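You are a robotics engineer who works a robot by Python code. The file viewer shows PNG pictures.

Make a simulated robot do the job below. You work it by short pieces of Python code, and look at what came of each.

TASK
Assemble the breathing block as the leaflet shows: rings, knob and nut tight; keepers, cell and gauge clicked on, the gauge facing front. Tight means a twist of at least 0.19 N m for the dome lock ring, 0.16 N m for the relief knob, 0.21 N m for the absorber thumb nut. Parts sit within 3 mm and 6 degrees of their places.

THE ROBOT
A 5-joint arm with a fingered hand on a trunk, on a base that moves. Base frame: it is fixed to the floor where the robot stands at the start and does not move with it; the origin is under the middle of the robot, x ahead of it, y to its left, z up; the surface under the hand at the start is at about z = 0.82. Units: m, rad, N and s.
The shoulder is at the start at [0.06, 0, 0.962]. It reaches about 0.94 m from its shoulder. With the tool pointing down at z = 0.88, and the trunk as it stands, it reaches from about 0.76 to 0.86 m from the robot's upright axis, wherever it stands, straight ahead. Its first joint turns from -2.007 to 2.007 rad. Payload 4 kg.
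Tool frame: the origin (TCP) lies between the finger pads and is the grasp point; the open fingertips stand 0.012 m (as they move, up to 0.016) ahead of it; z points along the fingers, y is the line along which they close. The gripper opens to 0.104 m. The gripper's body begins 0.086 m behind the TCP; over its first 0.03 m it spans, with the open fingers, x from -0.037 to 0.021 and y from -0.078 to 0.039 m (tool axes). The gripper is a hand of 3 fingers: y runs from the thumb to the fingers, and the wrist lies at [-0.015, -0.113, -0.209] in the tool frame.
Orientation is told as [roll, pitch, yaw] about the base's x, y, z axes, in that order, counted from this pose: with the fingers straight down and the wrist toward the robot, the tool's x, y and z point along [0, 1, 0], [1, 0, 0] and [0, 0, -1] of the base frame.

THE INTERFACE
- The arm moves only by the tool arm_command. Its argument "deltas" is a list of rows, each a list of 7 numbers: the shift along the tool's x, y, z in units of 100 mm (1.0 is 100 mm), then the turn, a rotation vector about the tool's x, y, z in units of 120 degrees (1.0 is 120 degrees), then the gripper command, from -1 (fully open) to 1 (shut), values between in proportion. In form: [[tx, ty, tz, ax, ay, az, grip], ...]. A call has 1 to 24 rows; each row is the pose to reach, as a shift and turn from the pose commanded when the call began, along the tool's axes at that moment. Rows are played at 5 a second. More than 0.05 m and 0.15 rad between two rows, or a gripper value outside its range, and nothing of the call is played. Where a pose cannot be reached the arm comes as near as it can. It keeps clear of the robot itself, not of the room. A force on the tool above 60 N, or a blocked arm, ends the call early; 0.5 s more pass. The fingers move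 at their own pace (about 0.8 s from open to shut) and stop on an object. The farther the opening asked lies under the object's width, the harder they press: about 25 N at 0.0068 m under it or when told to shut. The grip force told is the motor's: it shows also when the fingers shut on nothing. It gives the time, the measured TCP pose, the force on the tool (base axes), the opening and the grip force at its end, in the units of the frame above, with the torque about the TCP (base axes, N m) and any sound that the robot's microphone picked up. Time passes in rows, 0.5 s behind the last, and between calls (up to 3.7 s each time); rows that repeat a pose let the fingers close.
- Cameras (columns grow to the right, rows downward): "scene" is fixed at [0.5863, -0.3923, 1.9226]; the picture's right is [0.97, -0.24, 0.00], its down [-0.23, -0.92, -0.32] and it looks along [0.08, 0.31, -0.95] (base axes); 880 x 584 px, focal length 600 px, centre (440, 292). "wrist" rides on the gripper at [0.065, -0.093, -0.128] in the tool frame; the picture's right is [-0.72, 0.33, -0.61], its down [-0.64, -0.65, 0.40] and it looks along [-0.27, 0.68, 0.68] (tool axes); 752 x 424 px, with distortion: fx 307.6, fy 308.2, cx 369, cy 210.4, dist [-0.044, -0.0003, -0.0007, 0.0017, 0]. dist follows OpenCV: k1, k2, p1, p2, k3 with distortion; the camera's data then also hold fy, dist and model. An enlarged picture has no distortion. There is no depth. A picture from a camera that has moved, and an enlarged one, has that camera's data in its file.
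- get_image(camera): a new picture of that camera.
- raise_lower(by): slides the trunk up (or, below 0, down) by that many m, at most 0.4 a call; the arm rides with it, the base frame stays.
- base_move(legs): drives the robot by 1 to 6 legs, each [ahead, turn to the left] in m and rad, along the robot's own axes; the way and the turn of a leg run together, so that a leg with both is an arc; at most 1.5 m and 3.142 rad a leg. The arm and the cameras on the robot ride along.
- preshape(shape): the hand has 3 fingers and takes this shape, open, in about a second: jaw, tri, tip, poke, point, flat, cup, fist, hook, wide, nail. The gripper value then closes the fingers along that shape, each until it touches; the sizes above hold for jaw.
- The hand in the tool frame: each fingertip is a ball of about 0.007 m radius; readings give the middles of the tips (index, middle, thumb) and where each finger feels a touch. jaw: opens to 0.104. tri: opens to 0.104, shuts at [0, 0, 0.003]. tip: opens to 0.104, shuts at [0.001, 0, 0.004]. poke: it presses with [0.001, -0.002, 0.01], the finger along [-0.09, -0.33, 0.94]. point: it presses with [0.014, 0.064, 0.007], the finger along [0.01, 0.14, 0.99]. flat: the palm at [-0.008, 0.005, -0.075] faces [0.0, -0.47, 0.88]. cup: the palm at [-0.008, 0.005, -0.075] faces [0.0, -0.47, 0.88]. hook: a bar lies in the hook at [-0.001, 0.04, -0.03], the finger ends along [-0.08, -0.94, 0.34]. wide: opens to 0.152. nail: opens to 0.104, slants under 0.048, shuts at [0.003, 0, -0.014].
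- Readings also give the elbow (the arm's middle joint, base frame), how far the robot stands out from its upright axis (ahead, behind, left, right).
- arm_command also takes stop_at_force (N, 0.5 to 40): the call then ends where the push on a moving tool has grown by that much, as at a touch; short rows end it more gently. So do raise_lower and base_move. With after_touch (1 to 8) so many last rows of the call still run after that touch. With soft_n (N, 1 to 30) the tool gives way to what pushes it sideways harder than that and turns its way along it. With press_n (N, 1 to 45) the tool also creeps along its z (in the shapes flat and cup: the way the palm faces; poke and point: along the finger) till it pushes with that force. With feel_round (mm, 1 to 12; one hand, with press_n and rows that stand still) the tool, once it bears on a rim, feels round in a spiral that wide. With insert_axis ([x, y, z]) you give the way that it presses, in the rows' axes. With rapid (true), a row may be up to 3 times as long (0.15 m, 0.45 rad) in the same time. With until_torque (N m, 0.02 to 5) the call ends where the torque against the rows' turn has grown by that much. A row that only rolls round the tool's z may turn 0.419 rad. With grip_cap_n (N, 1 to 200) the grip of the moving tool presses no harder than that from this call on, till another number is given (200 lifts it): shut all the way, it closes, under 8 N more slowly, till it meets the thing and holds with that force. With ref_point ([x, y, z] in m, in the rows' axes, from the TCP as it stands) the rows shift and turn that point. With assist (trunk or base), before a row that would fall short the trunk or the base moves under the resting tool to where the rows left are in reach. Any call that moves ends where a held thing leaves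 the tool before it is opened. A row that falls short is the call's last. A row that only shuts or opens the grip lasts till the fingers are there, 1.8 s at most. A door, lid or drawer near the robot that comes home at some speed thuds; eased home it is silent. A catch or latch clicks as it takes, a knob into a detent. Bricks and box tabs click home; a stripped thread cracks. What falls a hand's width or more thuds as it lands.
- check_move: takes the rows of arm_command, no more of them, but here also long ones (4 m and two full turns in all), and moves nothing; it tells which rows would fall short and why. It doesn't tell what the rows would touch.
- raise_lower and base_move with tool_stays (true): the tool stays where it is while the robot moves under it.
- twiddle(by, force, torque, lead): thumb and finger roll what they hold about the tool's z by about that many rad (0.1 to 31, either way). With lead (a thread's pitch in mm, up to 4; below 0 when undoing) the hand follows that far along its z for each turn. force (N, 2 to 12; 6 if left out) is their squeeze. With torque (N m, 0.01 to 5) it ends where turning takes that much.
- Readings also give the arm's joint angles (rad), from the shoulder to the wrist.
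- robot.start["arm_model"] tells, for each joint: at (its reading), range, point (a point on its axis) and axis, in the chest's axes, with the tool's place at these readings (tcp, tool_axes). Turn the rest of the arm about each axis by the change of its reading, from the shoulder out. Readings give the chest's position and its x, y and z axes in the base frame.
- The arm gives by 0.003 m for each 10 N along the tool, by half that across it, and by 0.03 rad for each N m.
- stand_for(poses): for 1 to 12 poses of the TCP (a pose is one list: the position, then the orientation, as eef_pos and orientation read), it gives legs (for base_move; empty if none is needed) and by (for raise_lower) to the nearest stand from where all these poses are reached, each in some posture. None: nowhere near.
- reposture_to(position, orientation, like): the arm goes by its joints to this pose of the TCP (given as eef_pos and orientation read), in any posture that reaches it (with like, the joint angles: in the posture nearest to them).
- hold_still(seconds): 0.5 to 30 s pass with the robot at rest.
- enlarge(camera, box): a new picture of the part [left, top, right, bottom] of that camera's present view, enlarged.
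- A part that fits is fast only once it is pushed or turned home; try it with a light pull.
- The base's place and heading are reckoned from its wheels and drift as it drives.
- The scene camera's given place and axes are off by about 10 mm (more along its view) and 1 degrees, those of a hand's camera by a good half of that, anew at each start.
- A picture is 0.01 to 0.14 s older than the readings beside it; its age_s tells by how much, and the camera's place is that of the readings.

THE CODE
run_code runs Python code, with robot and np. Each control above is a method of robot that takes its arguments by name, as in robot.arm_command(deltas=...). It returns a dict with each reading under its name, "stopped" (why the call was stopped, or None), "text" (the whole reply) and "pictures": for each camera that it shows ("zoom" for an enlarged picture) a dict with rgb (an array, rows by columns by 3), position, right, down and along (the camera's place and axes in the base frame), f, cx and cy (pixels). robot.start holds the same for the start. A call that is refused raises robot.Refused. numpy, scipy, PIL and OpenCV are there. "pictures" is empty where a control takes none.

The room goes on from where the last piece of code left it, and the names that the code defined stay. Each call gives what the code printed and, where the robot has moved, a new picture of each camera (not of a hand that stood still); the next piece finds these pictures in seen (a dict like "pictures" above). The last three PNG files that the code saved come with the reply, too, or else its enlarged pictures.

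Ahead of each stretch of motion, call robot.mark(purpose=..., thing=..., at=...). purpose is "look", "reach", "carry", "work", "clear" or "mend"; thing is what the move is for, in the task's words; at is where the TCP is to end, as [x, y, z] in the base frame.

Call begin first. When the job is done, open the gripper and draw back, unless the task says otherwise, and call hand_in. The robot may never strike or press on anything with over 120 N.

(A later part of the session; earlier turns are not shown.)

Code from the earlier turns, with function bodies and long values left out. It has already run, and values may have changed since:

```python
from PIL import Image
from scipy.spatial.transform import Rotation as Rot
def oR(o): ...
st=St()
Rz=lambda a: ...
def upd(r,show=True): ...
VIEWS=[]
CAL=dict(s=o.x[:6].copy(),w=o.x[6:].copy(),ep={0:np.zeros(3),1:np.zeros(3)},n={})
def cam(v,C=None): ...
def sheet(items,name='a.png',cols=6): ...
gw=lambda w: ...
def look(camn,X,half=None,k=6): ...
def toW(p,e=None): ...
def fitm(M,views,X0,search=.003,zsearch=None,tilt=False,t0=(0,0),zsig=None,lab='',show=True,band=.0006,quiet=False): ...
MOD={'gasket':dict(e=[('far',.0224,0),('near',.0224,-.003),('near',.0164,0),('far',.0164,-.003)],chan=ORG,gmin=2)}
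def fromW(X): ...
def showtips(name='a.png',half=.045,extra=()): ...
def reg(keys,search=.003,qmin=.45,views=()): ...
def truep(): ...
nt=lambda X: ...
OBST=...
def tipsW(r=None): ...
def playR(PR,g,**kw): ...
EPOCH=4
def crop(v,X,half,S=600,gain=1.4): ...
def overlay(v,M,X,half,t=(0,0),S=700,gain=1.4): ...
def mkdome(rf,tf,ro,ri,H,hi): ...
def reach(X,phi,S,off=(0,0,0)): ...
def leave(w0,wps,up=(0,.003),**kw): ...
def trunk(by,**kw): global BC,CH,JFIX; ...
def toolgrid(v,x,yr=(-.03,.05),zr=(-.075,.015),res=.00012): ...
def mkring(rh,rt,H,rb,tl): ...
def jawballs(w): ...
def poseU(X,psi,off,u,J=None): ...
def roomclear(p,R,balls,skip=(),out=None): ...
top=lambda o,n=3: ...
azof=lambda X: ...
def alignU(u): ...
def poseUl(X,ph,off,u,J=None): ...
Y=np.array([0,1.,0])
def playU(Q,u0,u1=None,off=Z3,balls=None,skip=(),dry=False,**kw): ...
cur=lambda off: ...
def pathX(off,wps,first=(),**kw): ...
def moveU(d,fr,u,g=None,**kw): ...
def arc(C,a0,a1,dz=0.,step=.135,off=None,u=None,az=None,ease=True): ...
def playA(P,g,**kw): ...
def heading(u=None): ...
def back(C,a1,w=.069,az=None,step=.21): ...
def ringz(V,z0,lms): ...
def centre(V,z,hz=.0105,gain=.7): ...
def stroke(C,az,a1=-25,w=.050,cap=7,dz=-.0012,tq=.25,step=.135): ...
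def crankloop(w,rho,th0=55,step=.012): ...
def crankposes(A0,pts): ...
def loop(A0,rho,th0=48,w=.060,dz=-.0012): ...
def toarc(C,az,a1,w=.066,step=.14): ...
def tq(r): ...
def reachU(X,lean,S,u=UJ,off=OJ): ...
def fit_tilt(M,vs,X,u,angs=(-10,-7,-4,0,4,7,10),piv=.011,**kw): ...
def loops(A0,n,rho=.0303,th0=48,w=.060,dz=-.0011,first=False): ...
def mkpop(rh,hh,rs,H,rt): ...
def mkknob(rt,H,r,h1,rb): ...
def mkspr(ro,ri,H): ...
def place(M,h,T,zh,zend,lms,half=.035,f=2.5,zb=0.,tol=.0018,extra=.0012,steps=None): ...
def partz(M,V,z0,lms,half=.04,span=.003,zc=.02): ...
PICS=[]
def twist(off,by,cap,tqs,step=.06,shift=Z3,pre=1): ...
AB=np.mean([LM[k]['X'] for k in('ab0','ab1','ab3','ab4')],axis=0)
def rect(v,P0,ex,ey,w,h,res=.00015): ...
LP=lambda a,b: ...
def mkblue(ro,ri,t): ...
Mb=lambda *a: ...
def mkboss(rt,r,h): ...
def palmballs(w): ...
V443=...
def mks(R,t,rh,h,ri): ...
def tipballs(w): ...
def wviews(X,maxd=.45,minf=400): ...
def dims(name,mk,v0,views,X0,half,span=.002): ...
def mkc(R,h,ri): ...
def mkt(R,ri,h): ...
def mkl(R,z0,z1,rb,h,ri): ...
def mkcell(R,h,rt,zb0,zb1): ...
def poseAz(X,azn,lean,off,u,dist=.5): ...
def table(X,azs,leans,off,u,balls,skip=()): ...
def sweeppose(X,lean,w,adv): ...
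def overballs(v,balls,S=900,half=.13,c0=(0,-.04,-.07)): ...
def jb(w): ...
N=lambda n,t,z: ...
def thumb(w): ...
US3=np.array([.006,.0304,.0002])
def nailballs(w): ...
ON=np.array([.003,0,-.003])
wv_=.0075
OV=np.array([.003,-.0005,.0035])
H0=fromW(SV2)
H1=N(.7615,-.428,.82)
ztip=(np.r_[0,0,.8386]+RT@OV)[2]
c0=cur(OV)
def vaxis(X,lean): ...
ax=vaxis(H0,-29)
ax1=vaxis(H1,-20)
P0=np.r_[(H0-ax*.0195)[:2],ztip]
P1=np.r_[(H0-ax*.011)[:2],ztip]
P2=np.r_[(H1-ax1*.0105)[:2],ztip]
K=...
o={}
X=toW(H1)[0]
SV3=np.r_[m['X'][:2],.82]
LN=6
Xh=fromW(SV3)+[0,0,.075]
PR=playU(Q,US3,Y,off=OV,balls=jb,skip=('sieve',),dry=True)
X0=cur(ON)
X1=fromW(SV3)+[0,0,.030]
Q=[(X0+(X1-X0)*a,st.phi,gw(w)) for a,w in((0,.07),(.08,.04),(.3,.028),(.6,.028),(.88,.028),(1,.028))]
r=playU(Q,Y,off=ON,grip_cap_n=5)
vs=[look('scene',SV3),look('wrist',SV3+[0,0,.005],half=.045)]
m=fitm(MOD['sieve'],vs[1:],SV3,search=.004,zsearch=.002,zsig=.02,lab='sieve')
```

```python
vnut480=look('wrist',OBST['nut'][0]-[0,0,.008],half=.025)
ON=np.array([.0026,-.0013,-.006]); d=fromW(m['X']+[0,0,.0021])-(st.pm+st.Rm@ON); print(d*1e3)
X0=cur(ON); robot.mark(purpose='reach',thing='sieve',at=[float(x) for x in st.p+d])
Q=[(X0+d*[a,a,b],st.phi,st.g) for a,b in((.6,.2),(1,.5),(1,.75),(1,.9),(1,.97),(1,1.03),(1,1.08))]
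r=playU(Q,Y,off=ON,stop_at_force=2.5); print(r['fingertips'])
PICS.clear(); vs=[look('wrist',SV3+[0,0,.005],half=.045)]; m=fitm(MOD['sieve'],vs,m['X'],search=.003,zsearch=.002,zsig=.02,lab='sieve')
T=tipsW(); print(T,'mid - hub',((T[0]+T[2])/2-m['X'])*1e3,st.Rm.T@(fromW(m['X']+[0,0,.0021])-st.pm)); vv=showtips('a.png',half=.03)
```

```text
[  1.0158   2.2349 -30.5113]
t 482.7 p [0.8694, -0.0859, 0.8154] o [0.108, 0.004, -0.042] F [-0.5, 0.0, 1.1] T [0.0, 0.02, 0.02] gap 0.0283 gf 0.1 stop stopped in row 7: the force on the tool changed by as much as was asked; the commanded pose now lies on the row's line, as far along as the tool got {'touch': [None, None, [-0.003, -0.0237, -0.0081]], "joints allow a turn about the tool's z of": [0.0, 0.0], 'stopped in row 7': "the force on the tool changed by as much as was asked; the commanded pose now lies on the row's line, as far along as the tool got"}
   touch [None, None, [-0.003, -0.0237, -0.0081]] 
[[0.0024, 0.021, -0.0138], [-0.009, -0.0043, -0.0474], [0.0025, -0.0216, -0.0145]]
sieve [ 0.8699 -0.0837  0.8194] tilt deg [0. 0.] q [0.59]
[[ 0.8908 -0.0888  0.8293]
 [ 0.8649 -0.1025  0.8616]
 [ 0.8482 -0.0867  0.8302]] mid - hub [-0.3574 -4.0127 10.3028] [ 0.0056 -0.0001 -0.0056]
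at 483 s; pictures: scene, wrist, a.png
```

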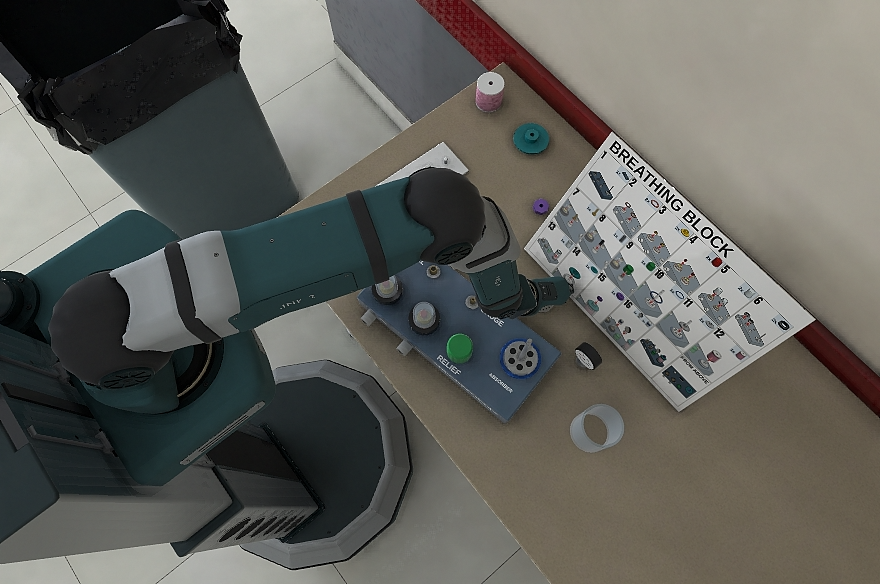

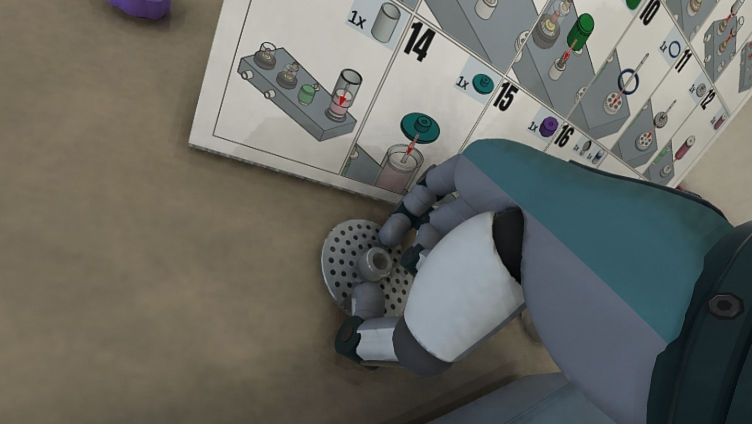

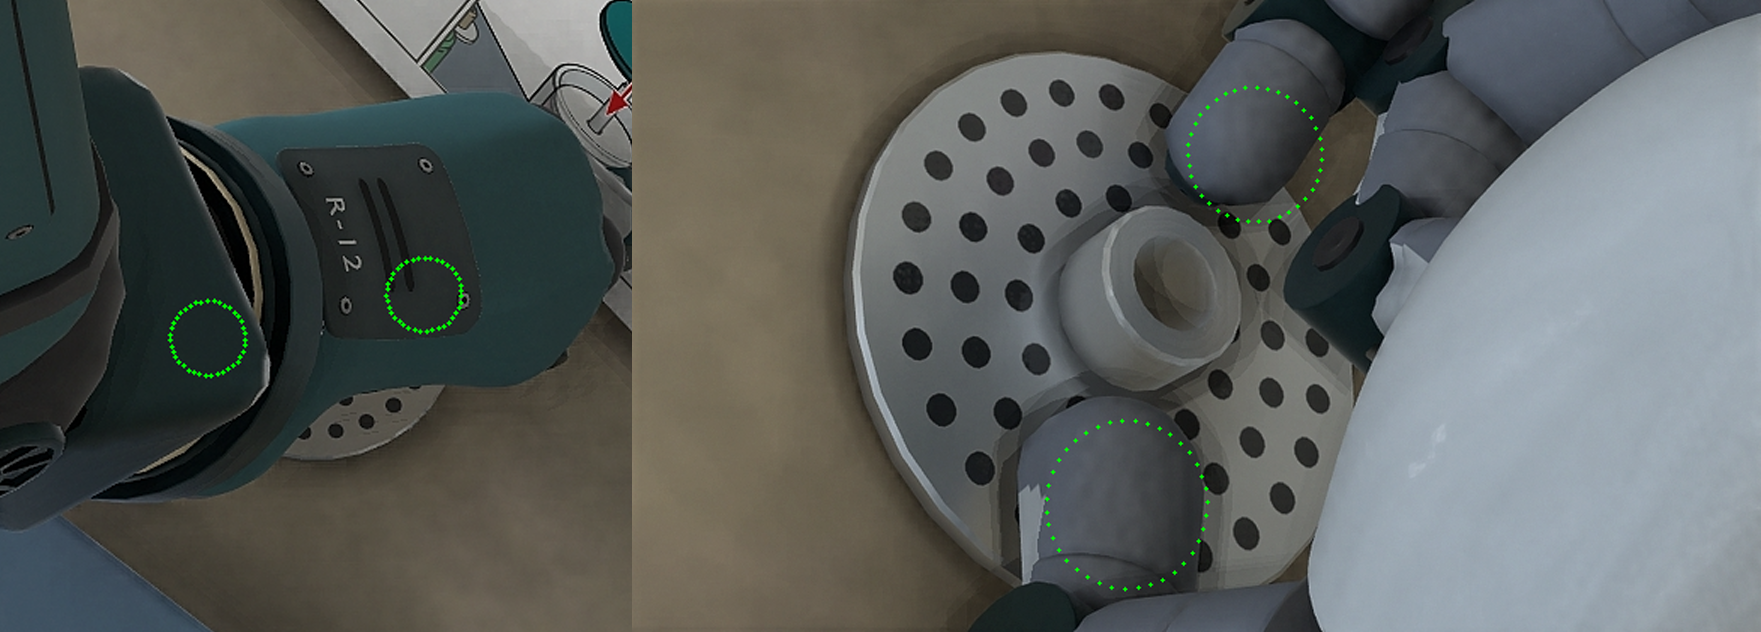

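```python
X0=cur(ON); lf=st.R@[1,0,0]; lf[2]=0; lf/=np.linalg.norm(lf)
Q=[(X0+lf*a*.0026+[0,0,z],st.phi,st.g) for a,z in((.3,.0015),(1,.0013),(1,0))]
r=playU(Q,Y,off=ON); print(r['fingertips'])
PICS.clear(); vs=[look('wrist',SV3+[0,0,.005],half=.045)]; m=fitm(MOD['sieve'],vs,m['X'],search=.003,zsearch=.002,zsig=.02,lab='sieve')
T=tipsW(); print(T,'mid - hub',((T[0]+T[2])/2-m['X'])*1e3,st.Rm.T@(fromW(m['X']+[0,0,.0021])-st.pm)); vv=showtips('a.png',half=.03,extra=[m['X']+[0,0,.0096]])
```

```text
t 483.6 p [0.8704, -0.0812, 0.8147] o [0.105, 0.003, -0.036] F [0.2, 0.7, 1.6] T [0.01, 0.0, -0.02] gap 0.0283 gf 0.0 stop None {'touch': [None, None, [-0.0034, -0.0243, -0.0085]], "joints allow a turn about the tool's z of": [0.0, 0.0]}
   read-cmd mm [ 0.8  2.1 -0.7]
   touch [None, None, [-0.0034, -0.0243, -0.0085]] 
[[0.0024, 0.021, -0.0138], [-0.009, -0.0043, -0.0474], [0.0025, -0.0216, -0.0145]]
sieve [ 0.8695 -0.0851  0.8195] tilt deg [0. 0.] q [0.57]
[[ 0.8918 -0.084   0.8286]
 [ 0.866  -0.0977  0.8609]
 [ 0.8493 -0.0821  0.8294]] mid - hub [1.0233 2.0948 9.5205] [-0.0005 -0.0012 -0.007 ]
at 484 s; pictures: scene, wrist, a.png
```

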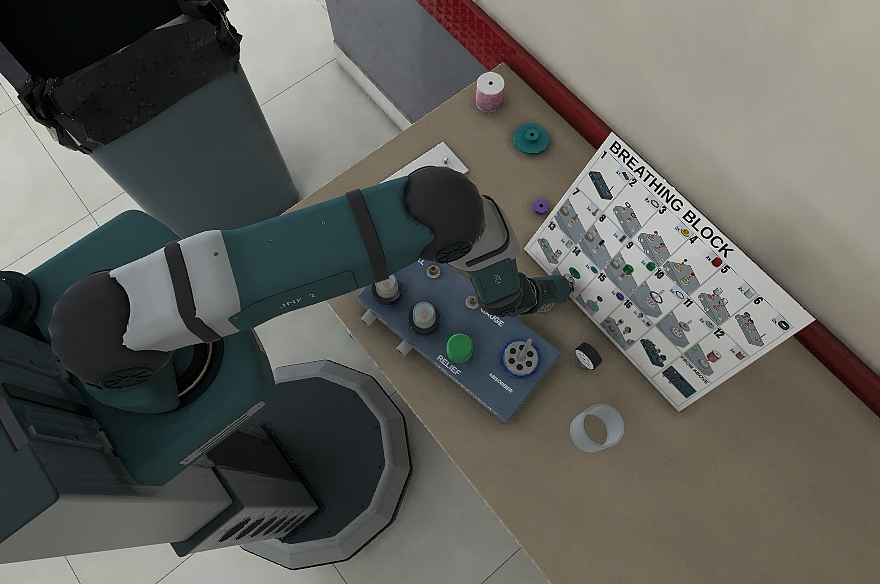

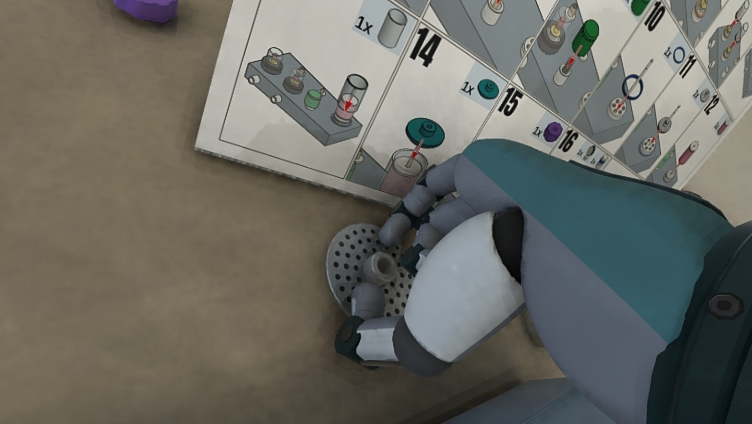

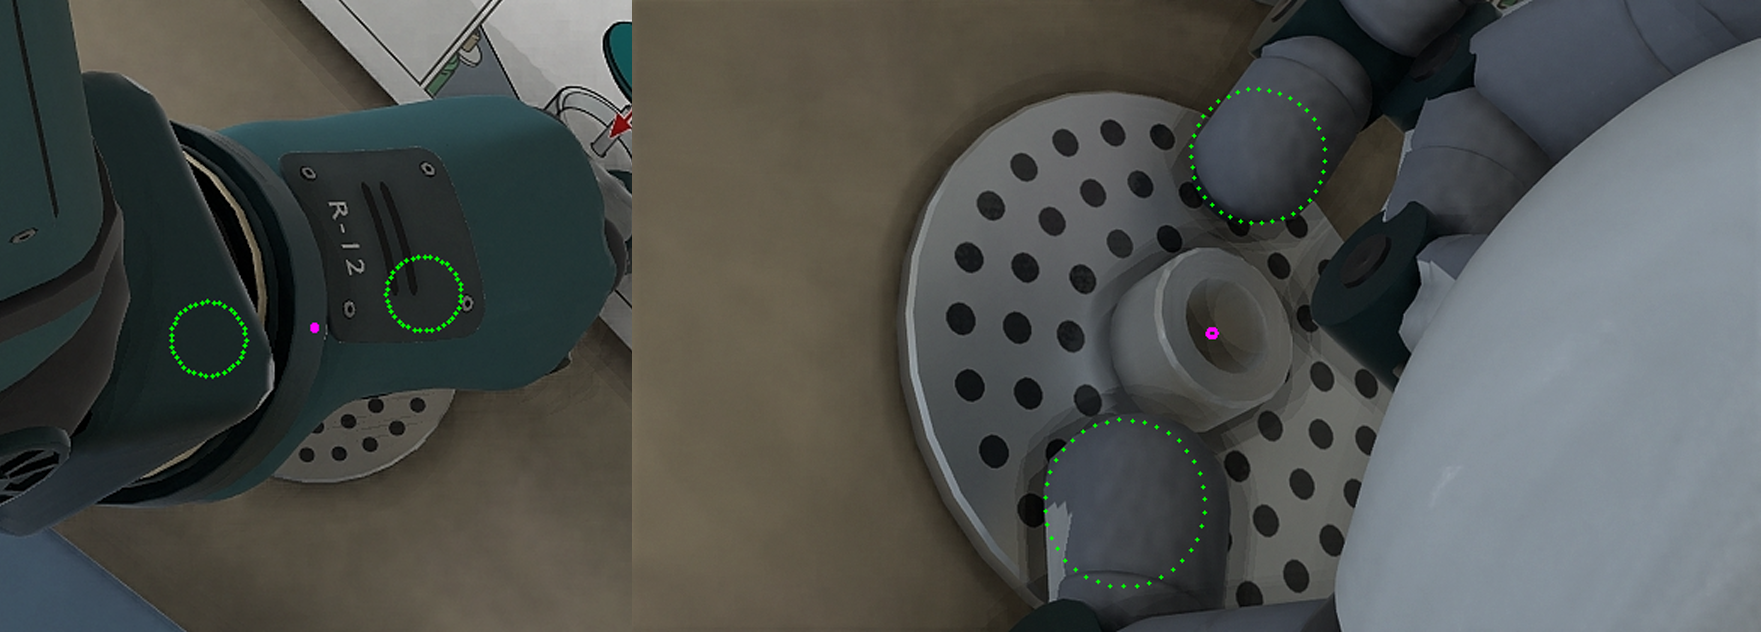

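```python
X0=cur(ON)
Q=[(X0-lf*a*.0015+[0,0,z],st.phi,st.g) for a,z in((.3,.0013),(1,.001),(1,0))]
r=playU(Q,Y,off=ON); print(r['fingertips'])
PICS.clear(); vs=[look('wrist',SV3+[0,0,.005],half=.045)]; m=fitm(MOD['sieve'],vs,m['X'],search=.003,zsearch=.002,zsig=.02,lab='sieve')
T=tipsW(); print(T,'mid - hub',((T[0]+T[2])/2-m['X'])*1e3,st.Rm.T@(fromW(m['X']+[0,0,.0021])-st.pm)); vv=showtips('a.png',half=.03,extra=[m['X']+[0,0,.0096]])
```

```text
t 484.3 p [0.8686, -0.0832, 0.8159] o [0.103, 0.003, -0.036] F [-0.4, 0.2, 0.4] T [0.03, -0.02, 0.0] gap 0.0283 gf 0.1 stop None {"joints allow a turn about the tool's z of": [0.0, 0.0]}
   read-cmd mm [-0.9  1.6  0.5]
   touch None 
[[0.0024, 0.021, -0.0138], [-0.009, -0.0043, -0.0474], [0.0025, -0.0216, -0.0145]]
sieve [ 0.8693 -0.0844  0.8196] tilt deg [0. 0.] q [0.62]
[[ 0.89   -0.0859  0.8298]
 [ 0.8642 -0.0996  0.8621]
 [ 0.8474 -0.084   0.8306]] mid - hub [-0.5889 -0.5316 10.645 ] [ 0.0021  0.0003 -0.0056]
at 484 s; pictures: scene, wrist, a.png
```

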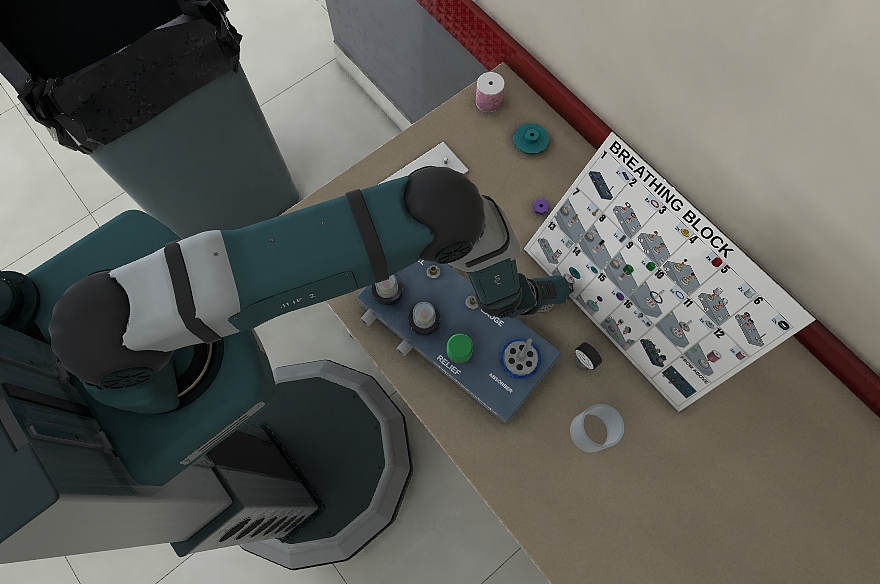

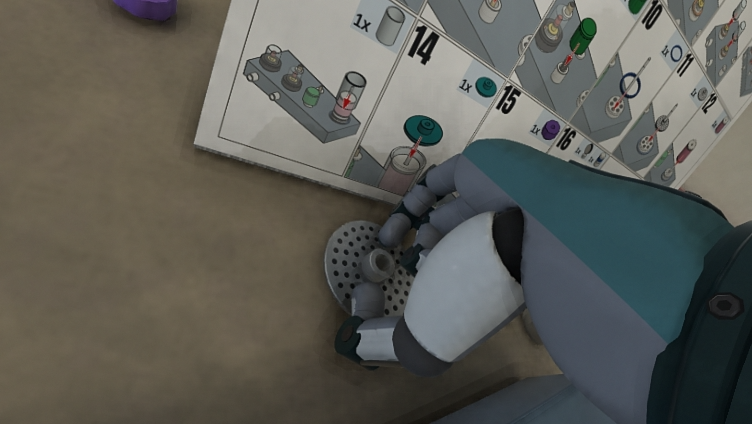

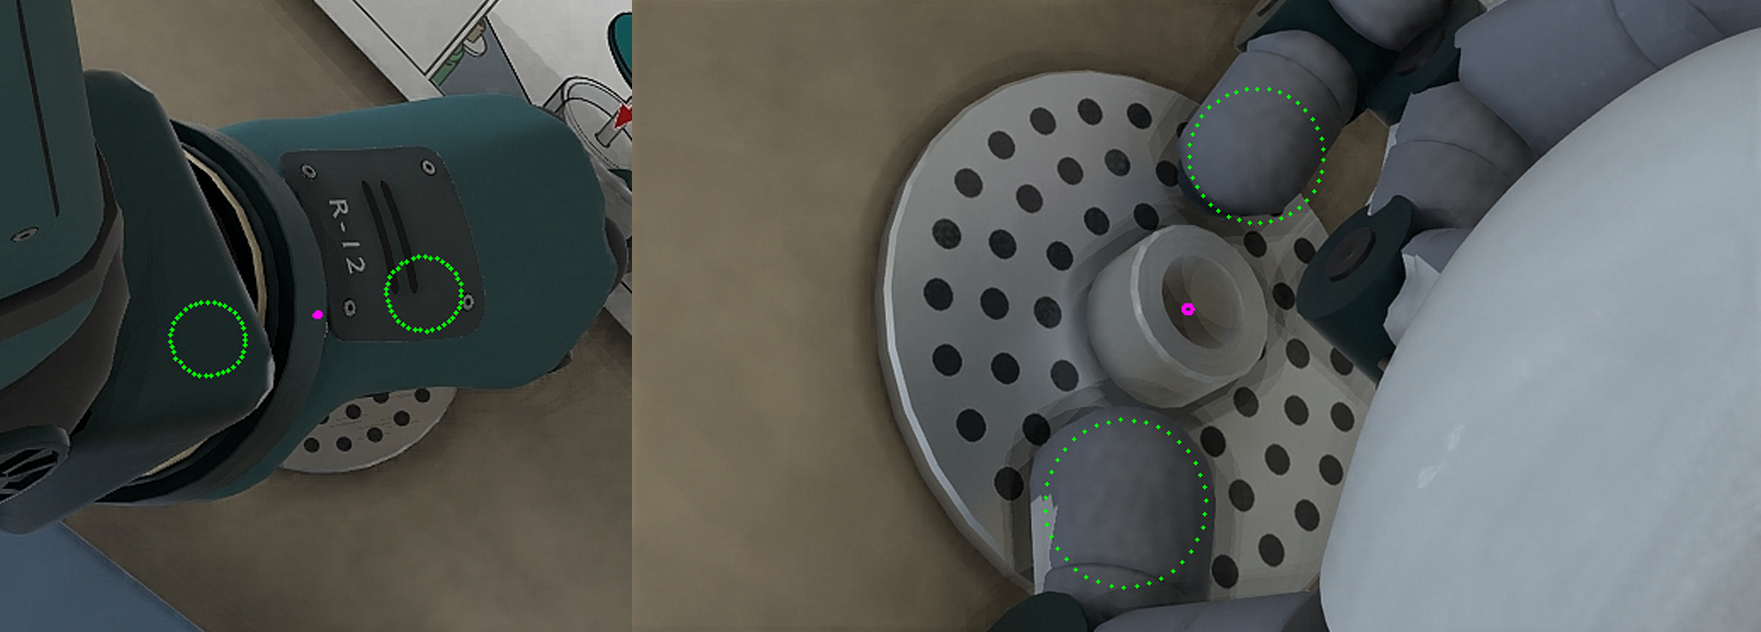

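```python
X0=cur(ON); robot.mark(purpose='carry',thing='sieve',at=[float(x) for x in st.p+[0,0,.016]])
r=playU([(X0+[0,0,-.0007],st.phi,1.)]*3,Y,off=ON,grip_cap_n=5); print(r['fingertips'])
vv=showtips('b.png',half=.03)
if r.get('touch') and r['touch'][0] and r['touch'][2]:
    r=playU([(X0+[0,0,z],st.phi,1.) for z in(.002,.008,.016,.016)],Y,off=ON,grip_cap_n=5); print(r['fingertips'])
    PICS.clear(); X=m['X']+[0,0,.016]; vs=[look('wrist',X+[0,0,.005],half=.045)]
    h=fitm(MOD['sieve'],vs,X,search=.003,zsearch=.002,zsig=.02,tilt=True,lab='held'); print('in tool',st.Rm.T@(fromW(h['X'])-st.pm)); sheet(PICS+[('w',crop(vs[0],X+[0,0,.006],.02,S=400))],'a.png')
```

```text
t 485.6 p [0.8701, -0.0834, 0.8157] o [0.103, 0.003, -0.036] F [-0.4, 1.0, 0.6] T [0.03, 0.03, 0.02] gap 0.0163 gf 5.0 stop None {'mean force': [0.36, -0.08, 1.71], 'touch': [[0.0022, 0.0084, -0.0102], None, [-0.0015, -0.0202, -0.0085]], "joints allow a turn about the tool's z of": [0.0, 0.0]}
   read-cmd mm [0.6 1.4 1. ]
   touch [[0.0022, 0.0084, -0.0102], None, [-0.0015, -0.0202, -0.0085]] 
[[0.0036, 0.0108, -0.0135], [-0.009, -0.0043, -0.0474], [0.0024, -0.0189, -0.0154]]
t 486.7 p [0.8695, -0.0834, 0.8321] o [0.103, 0.001, -0.036] F [0.6, -1.4, 0.2] T [0.01, -0.04, -0.01] gap 0.0104 gf 4.9 stop None {'touch': [[0.0018, 0.0055, -0.0112], None, [0.0022, -0.0093, -0.0138]], "joints allow a turn about the tool's z of": [0.0, 0.0]}
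   read-cmd mm [0.  1.4 0.7]
   touch [[0.0018, 0.0055, -0.0112], None, [0.0022, -0.0093, -0.0138]] 
[[0.0038, 0.0116, -0.0125], [-0.0094, -0.0037, -0.0554], [0.0032, -0.0158, -0.0144]]
held [ 0.8676 -0.0832  0.8368] tilt deg [2.7 2.1] q [0.5]
in tool [ 0.0033 -0.0024 -0.0043]
at 487 s; pictures: scene, wrist, b.png, a.png
```

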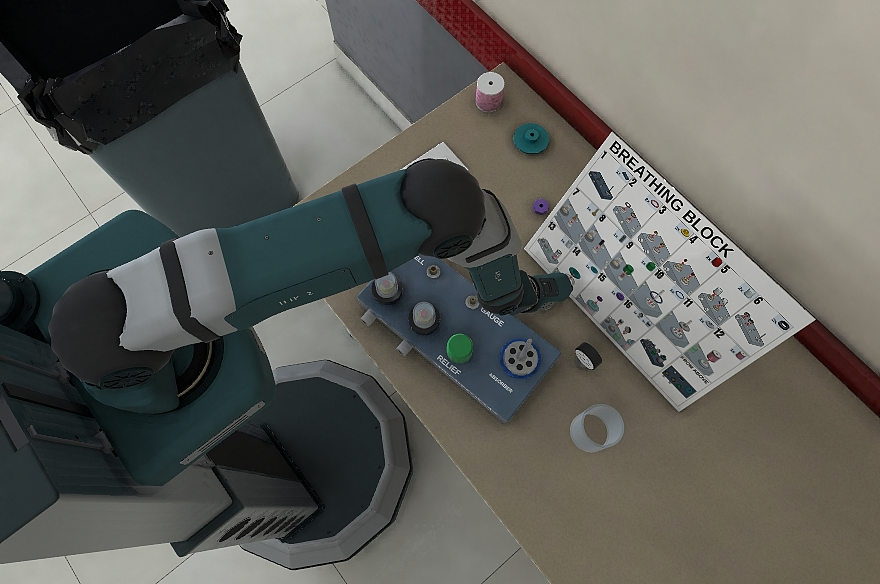

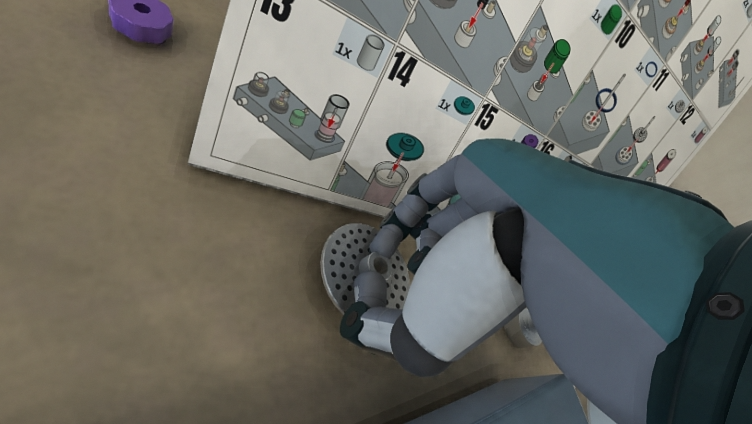

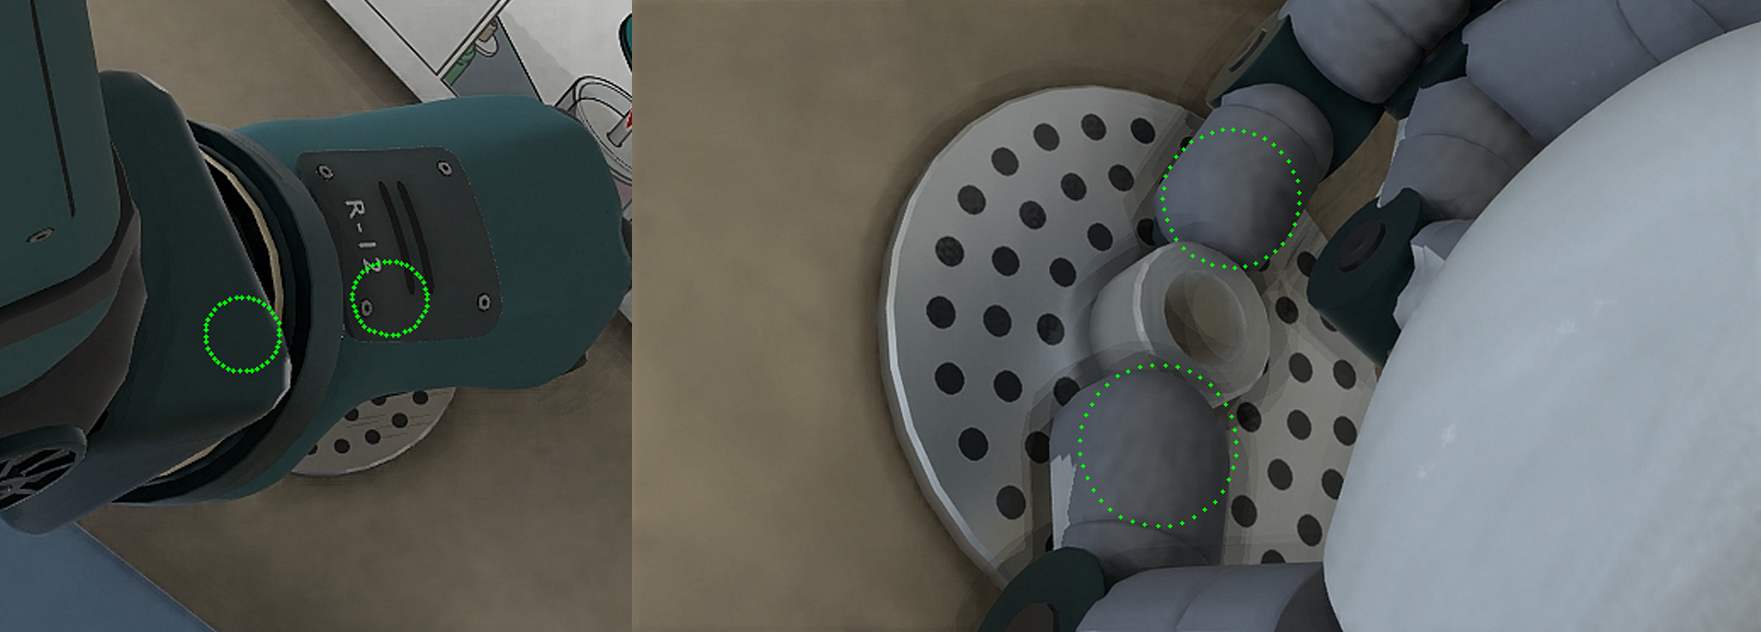

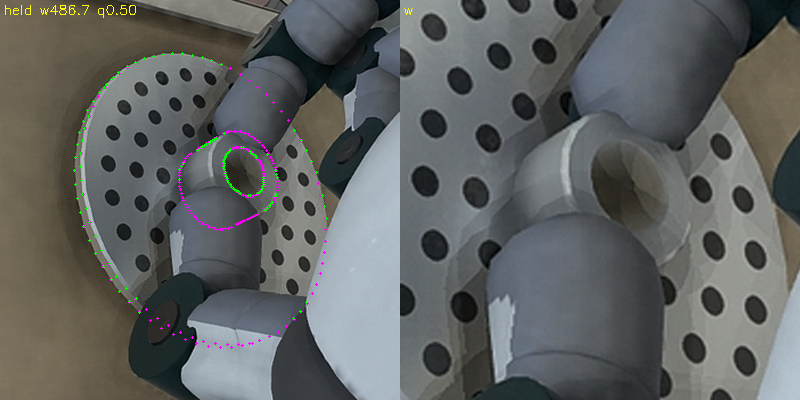

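```python
OSV=np.array([.0033,-.0022,-.0043]); del OBST['sieve']
def withdisc(balls,off,R_,up,rad=.004):
    up=np.array(up)/np.linalg.norm(up); a=np.cross(up,[0,1,0]); a/=np.linalg.norm(a); b=np.cross(up,a)
    return balls+[('part',tuple(off+up*rad+(R_-rad*.5)*(np.cos(t)*a+np.sin(t)*b)),rad) for t in np.linspace(0,2*np.pi,16,endpoint=False)]+[('part',tuple(off+up*rad),rad)]
X0=cur(OSV); A=fromW(np.r_[AB[:2],0]); upv=st.R.T@[0,0,1]
wps=[(X0+[-.004,-.002,.07],None,None),(np.r_[(X0*.62+A*.38)[:2],1.012],None,None),(np.r_[A[:2],1.016],None,None),(np.r_[A[:2],1.0035],None,None)]
Q=pathX(OSV,wps,vmax=.03); B=withdisc(nailballs(.016),OSV,.0285,upv,.002)
PR=playU(Q,Y,off=OSV,balls=lambda w:B,dry=True); o={}
for p,R in PR: roomclear(p,R,B,('table',),o)
print(top(o,4))
if top(o,1)[0][0]>.006:
    robot.mark(purpose='carry',thing='sieve',at=[float(x) for x in PR[-1][0]])
    r=playU(Q,Y,off=OSV,grip_cap_n=5); print(r['fingertips'])
    PICS.clear(); reg(['ab0','ab1','ab2','ab3','ab4','gport','gfl']); X=toW(truep()+st.Rm@OSV)[0]
    vs=[look('scene',X),look('wrist',X+[0,0,.004],half=.045)]
    h=fitm(MOD['sieve'],vs[1:],X,search=.002,zsearch=.002,zsig=.02,tilt=True,t0=h['t'],lab='held'); print('in tool',st.Rm.T@(fromW(h['X'])-truep()),'sieve - rod mm',(h['X']-AB)[:2]*1e3)
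    sheet(PICS+[('s',crop(vs[0],X,.05,S=400))],'a.png',cols=5)
```

```text
12 rows, clear [(0.008, 'rod', 'part'), (0.029, 'table', 'part'), (0.031, 'block', 't3'), (0.032, 'leaflet', 'i3')]
[(0.008, 'rod', 'part'), (0.031, 'block', 't3'), (0.032, 'leaflet', 'i3'), (0.067, 'blue', 't4')]
t 489.4 p [0.7881, -0.1981, 0.999] o [0.103, 0.001, -0.259] F [0.0, -0.2, -0.2] T [-0.01, 0.0, 0.0] gap 0.0103 gf 5.1 stop None {'touch': [[0.0017, 0.0054, -0.0124], None, [0.0036, -0.0097, -0.0142]], "joints allow a turn about the tool's z of": [0.0, 0.0]}
   read-cmd mm [0.5 1.4 0.1]
   touch [[0.0017, 0.0054, -0.0124], None, [0.0036, -0.0097, -0.0142]] 
[[0.0038, 0.0116, -0.0125], [-0.0096, -0.005, -0.057], [0.0034, -0.0148, -0.0154]]
reg [ 2.3  2.   0.2  0.5 -0.3  0.8] [('ab0', np.float64(0.03)), ('ab1', np.float64(0.01)), ('ab2', np.float64(0.02)), ('ab4', np.float64(0.05)), ('gport', np.float64(0.04)), ('gfl', np.float64(0.06))]
  true-cmd mm [2.8 3.4 0.3]
held [ 0.7876 -0.196   1.0016] tilt deg [1.9 3.1] q [0.28]
in tool [ 0.0017 -0.0028 -0.0022] sieve - rod mm [1.9029 2.2165]
at 489 s; pictures: scene, wrist, a.png
```

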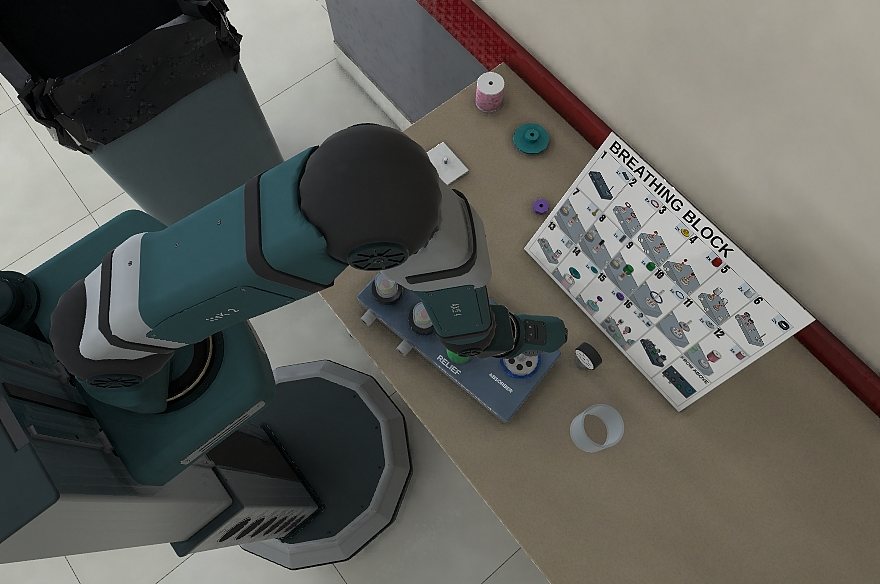

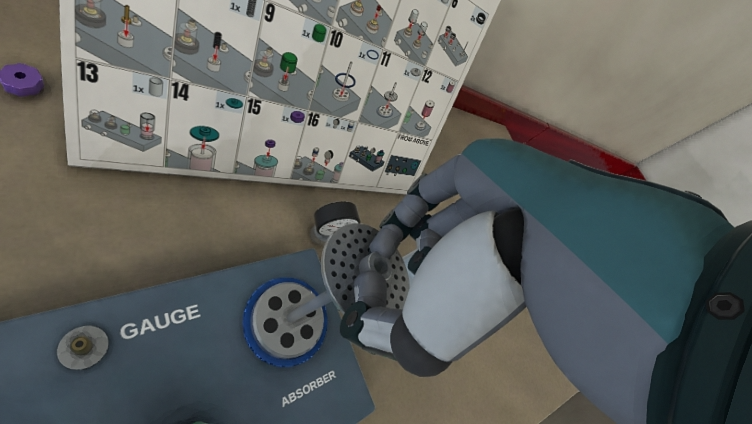

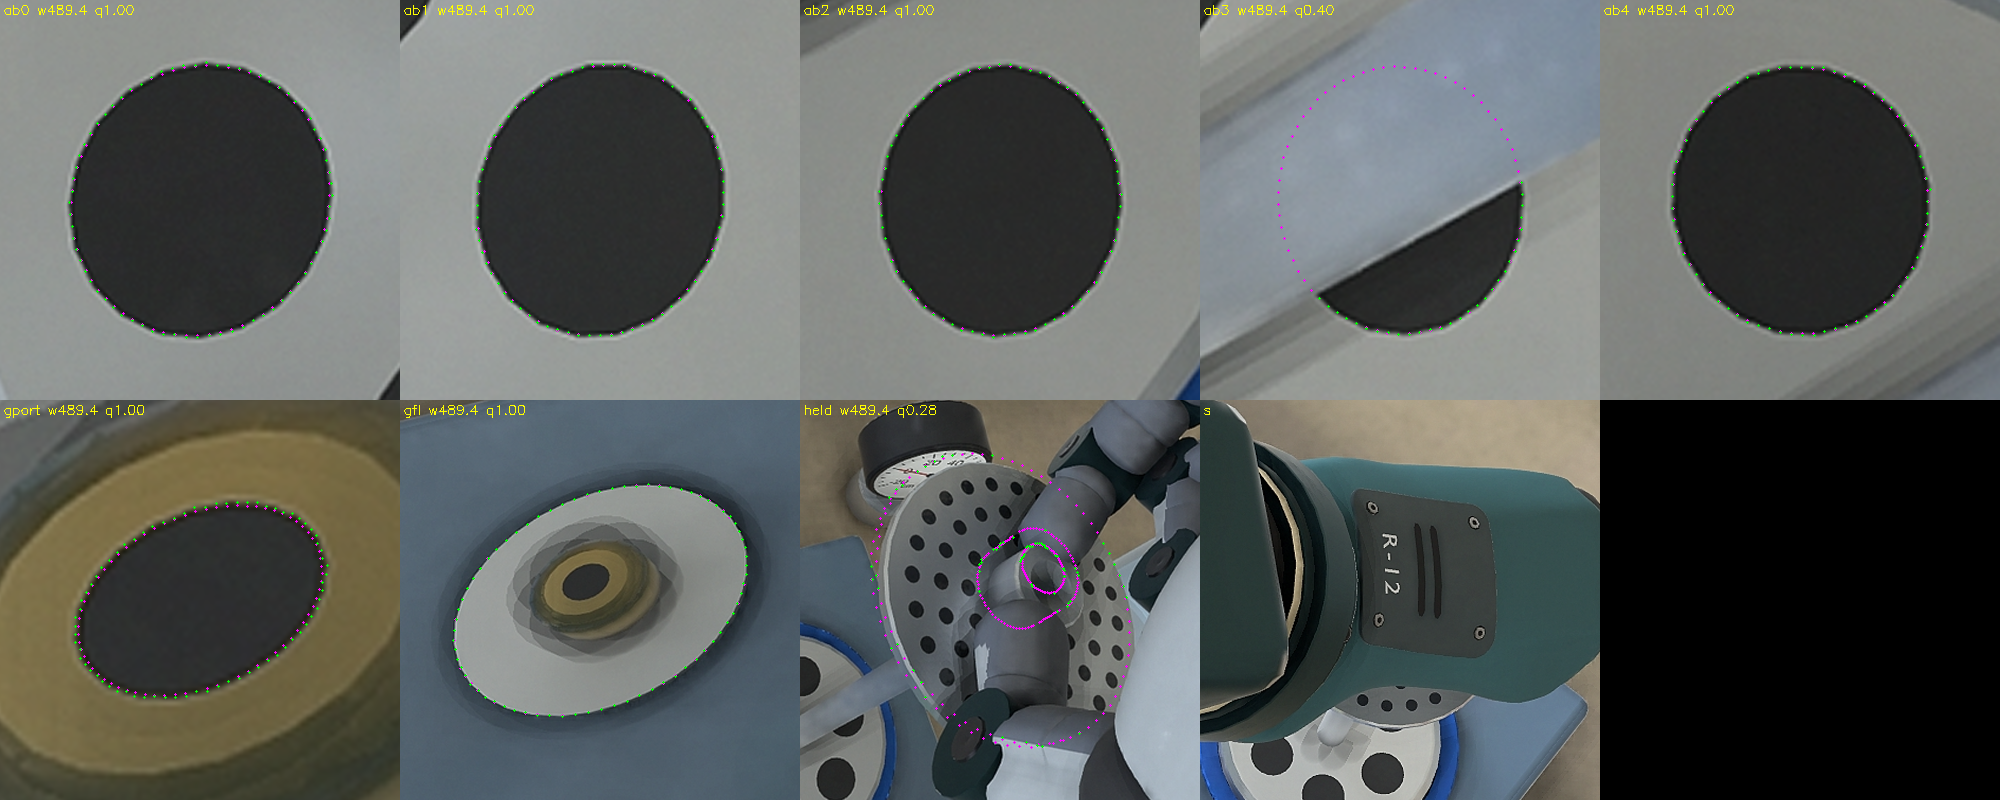

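```python
def carry_over(h0,v0,v1):
    "pose of a held part in view v1, from its pose in the earlier wrist view v0"
    c0_,c1_=cam(v0),cam(v1); Ra=oR(v0['r']['orientation']); Rb=oR(v1['r']['orientation']); e=Rz(CAL['ep'][EPOCH][2]); D=e@Rb@Ra.T@e.T
    X=c1_['position']+D@(h0['X']-c0_['position']); a=D@Rot.from_rotvec([*h0['t'],0]).as_matrix()[:,2]; return X,np.array([-a[1],a[0]])
v486=[v for v in VIEWS if v['cam']=='wrist' and v['t']==486.7][0]
PICS.clear(); h0=fitm(MOD['sieve'],[v486],np.array([.8676,-.0832,.8368]),search=.001,zsig=.02,tilt=True,t0=np.radians([2.7,2.1]),lab='486')
X,t0=carry_over(h0,v486,vs[1]); print(X,np.degrees(t0))
h=fitm(MOD['sieve'],vs[1:],X,search=.002,zsearch=.001,zsig=.02,tilt=True,t0=t0,lab='w')
h2=fitm(MOD['sieve'],vs,h['X'],search=0,zsig=.02,tilt=True,t0=h['t'],lab='both')
print('sieve - rod mm',(h['X']-AB)[:2]*1e3,(h2['X']-AB)[:2]*1e3)
MOD['rod']=dict(e=[('side',.004,.002,.06)],gmin=.5); mr=fitm(MOD['rod'],vs[1:],np.r_[AB[:2],.88],search=.001,lab='rod')
sheet(PICS,'a.png',cols=5)
Image.fromarray(np.hstack([overlay(vs[1],MOD['sieve'],h2['X'],.035,t=h2['t'],S=900,gain=1.6),overlay(vs[0],MOD['sieve'],h2['X'],.035,t=h2['t'],S=900,gain=1.3)])).save('b.png')
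```

```text
486 [ 0.8676 -0.0832  0.8367] tilt deg [2.8 2.1] q [0.5]
[ 0.7847 -0.1973  1.0028] [3.1639 1.4577]
w [ 0.7849 -0.1972  1.0025] tilt deg [3.8 1.8] q [0.52]
both [ 0.7849 -0.1972  1.0024] tilt deg [3.8 1.8] q [0.17 0.52]
sieve - rod mm [-0.7932  1.038 ] [-0.7656  1.0275]
rod [ 0.7866 -0.1993  0.88  ] tilt deg [ 0. -0.] q [0.83]
at 489 s; pictures: a.png, b.png
```

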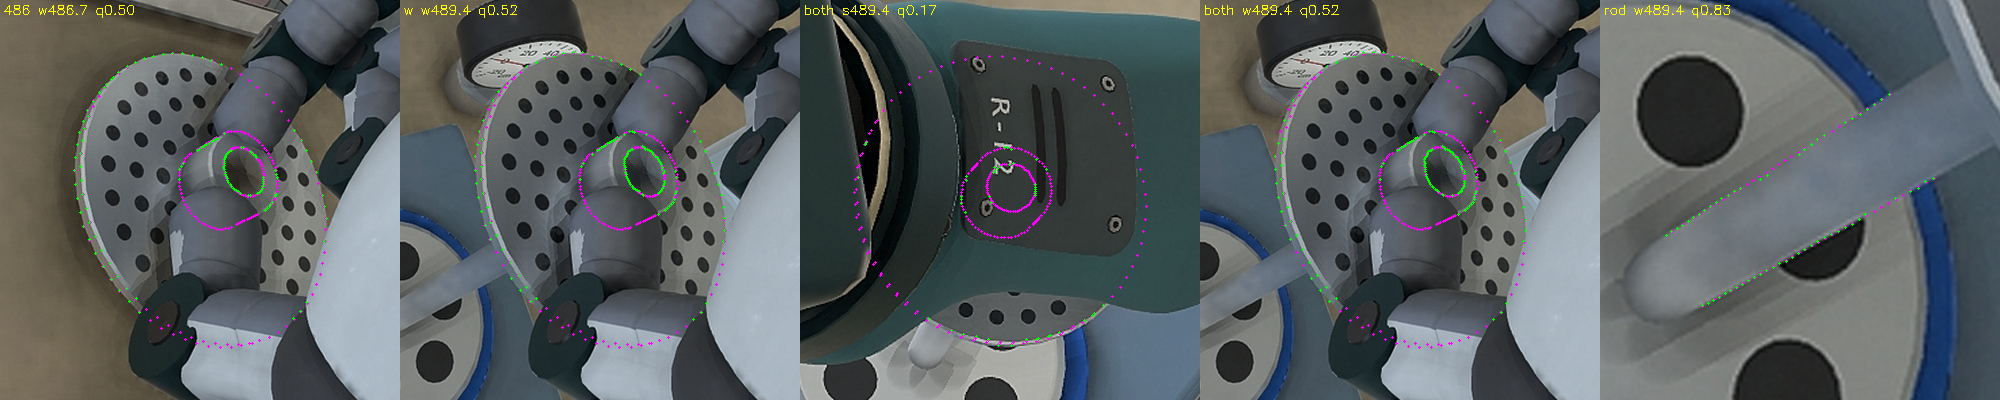

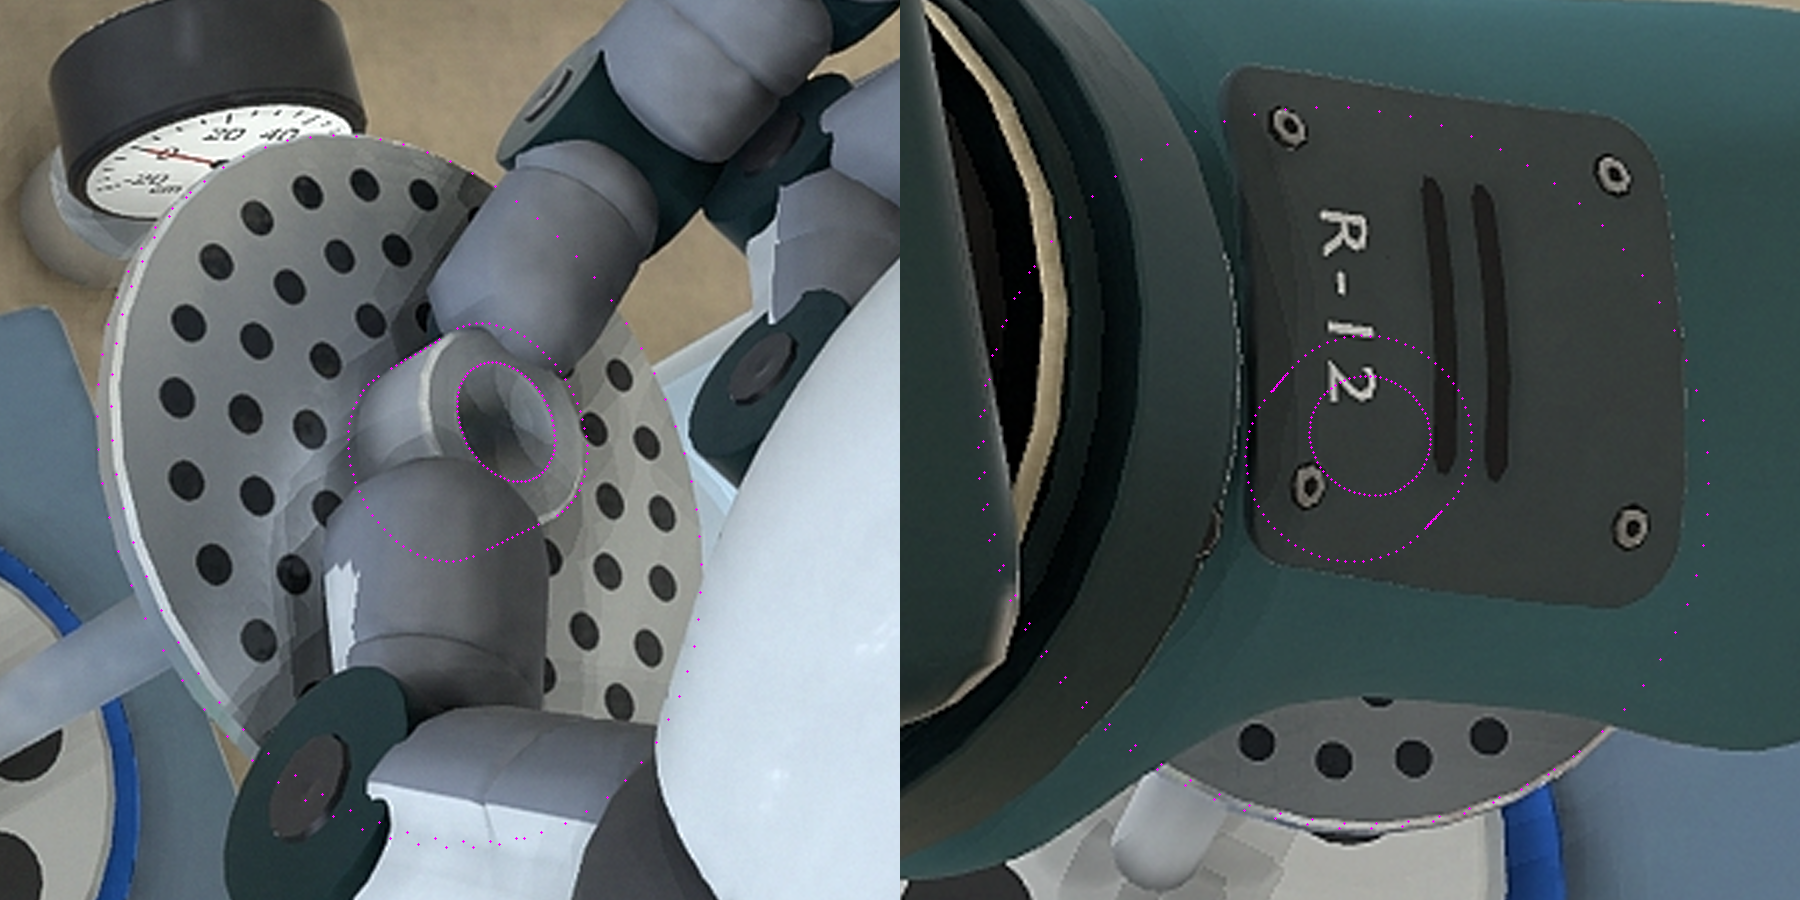

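```python
MOD['rodtop']=dict(e=[('all',.003,0),('far',.004,-.001),('side',.004,-.05,-.02)],gmin=.5); PICS.clear()
mt=fitm(MOD['rodtop'],[V443['ab']],np.r_[AB[:2],.9955],search=.001,lab='rodtop'); PT=PICS[:]
OSV=st.R.T@(fromW(h2['X'])-st.p)   # in commanded-pose terms
UN=np.array([0,1,.047]); X0=cur(OSV); T_=fromW(np.r_[AB[:2],.9972]); vprev=vs[1]; hprev=h2
robot.mark(purpose='carry',thing='sieve',at=[float(x) for x in st.p+T_-X0])
PR=[poseUl(X0+(T_-X0)*[a,a,b],np.radians(6-2.5*a),OSV,Y+(UN-Y)*a)[:2] for a,b in((.7,.3),(1,.8),(1,1))]
r=playR(PR,1.,grip_cap_n=5,stop_at_force=2); st.phi=np.radians(3.5)
def seeheld(M,hprev,vprev,lms,half=.045,zc=.004,both=True,search=.002):
    PICS.clear(); reg(lms); PICS.clear(); v=look('wrist',hprev['X']+[0,0,zc]+(st.pm-np.array(vprev['r']['eef_pos'])),half=half); X,t0=carry_over(hprev,vprev,v)
    h=fitm(MOD[M],[v],X,search=search,zsearch=.001,zsig=.02,tilt=True,t0=t0,lab='w',show=not both,quiet=both)
    if both: h=fitm(MOD[M],[look('scene',X),v],h['X'],search=0,zsig=.02,tilt=True,t0=h['t'],lab=M)
    print('  off the rod mm',np.round((h['X']-AB)[:2]*1e3,2)); return h,v
LMS=['ab0','ab1','ab2','ab4','gport','gfl']
hprev,vprev=seeheld('sieve',hprev,vprev,LMS); sheet(PT+PICS,'a.png')
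```

```text
rodtop [ 0.7856 -0.198   0.9955] tilt deg [-0. -0.] q [0.65]
t 490.5 p [0.7898, -0.1991, 0.9951] o [0.06, -0.051, -0.195] F [-0.7, -0.7, -0.7] T [0.02, -0.01, 0.0] gap 0.0105 gf 5.1 stop None {'touch': [[0.002, 0.0068, -0.0111], None, [0.003, -0.01, -0.0146]], "joints allow a turn about the tool's z of": [0.0, 0.0]}
reg [-0.4  0.2  0.1  0.2  0.   0.8] [('ab0', np.float64(0.04)), ('ab1', np.float64(0.02)), ('ab2', np.float64(0.05)), ('ab4', np.float64(0.06)), ('gport', np.float64(0.03)), ('gfl', np.float64(0.03))]
  true-cmd mm [0.6 1.6 1.2]
sieve [ 0.7865 -0.1978  0.9978] tilt deg [ 0.8 -0.6] q [0.18 0.51]
  off the rod mm [0.83 0.42]
at 491 s; pictures: scene, wrist, a.png
```

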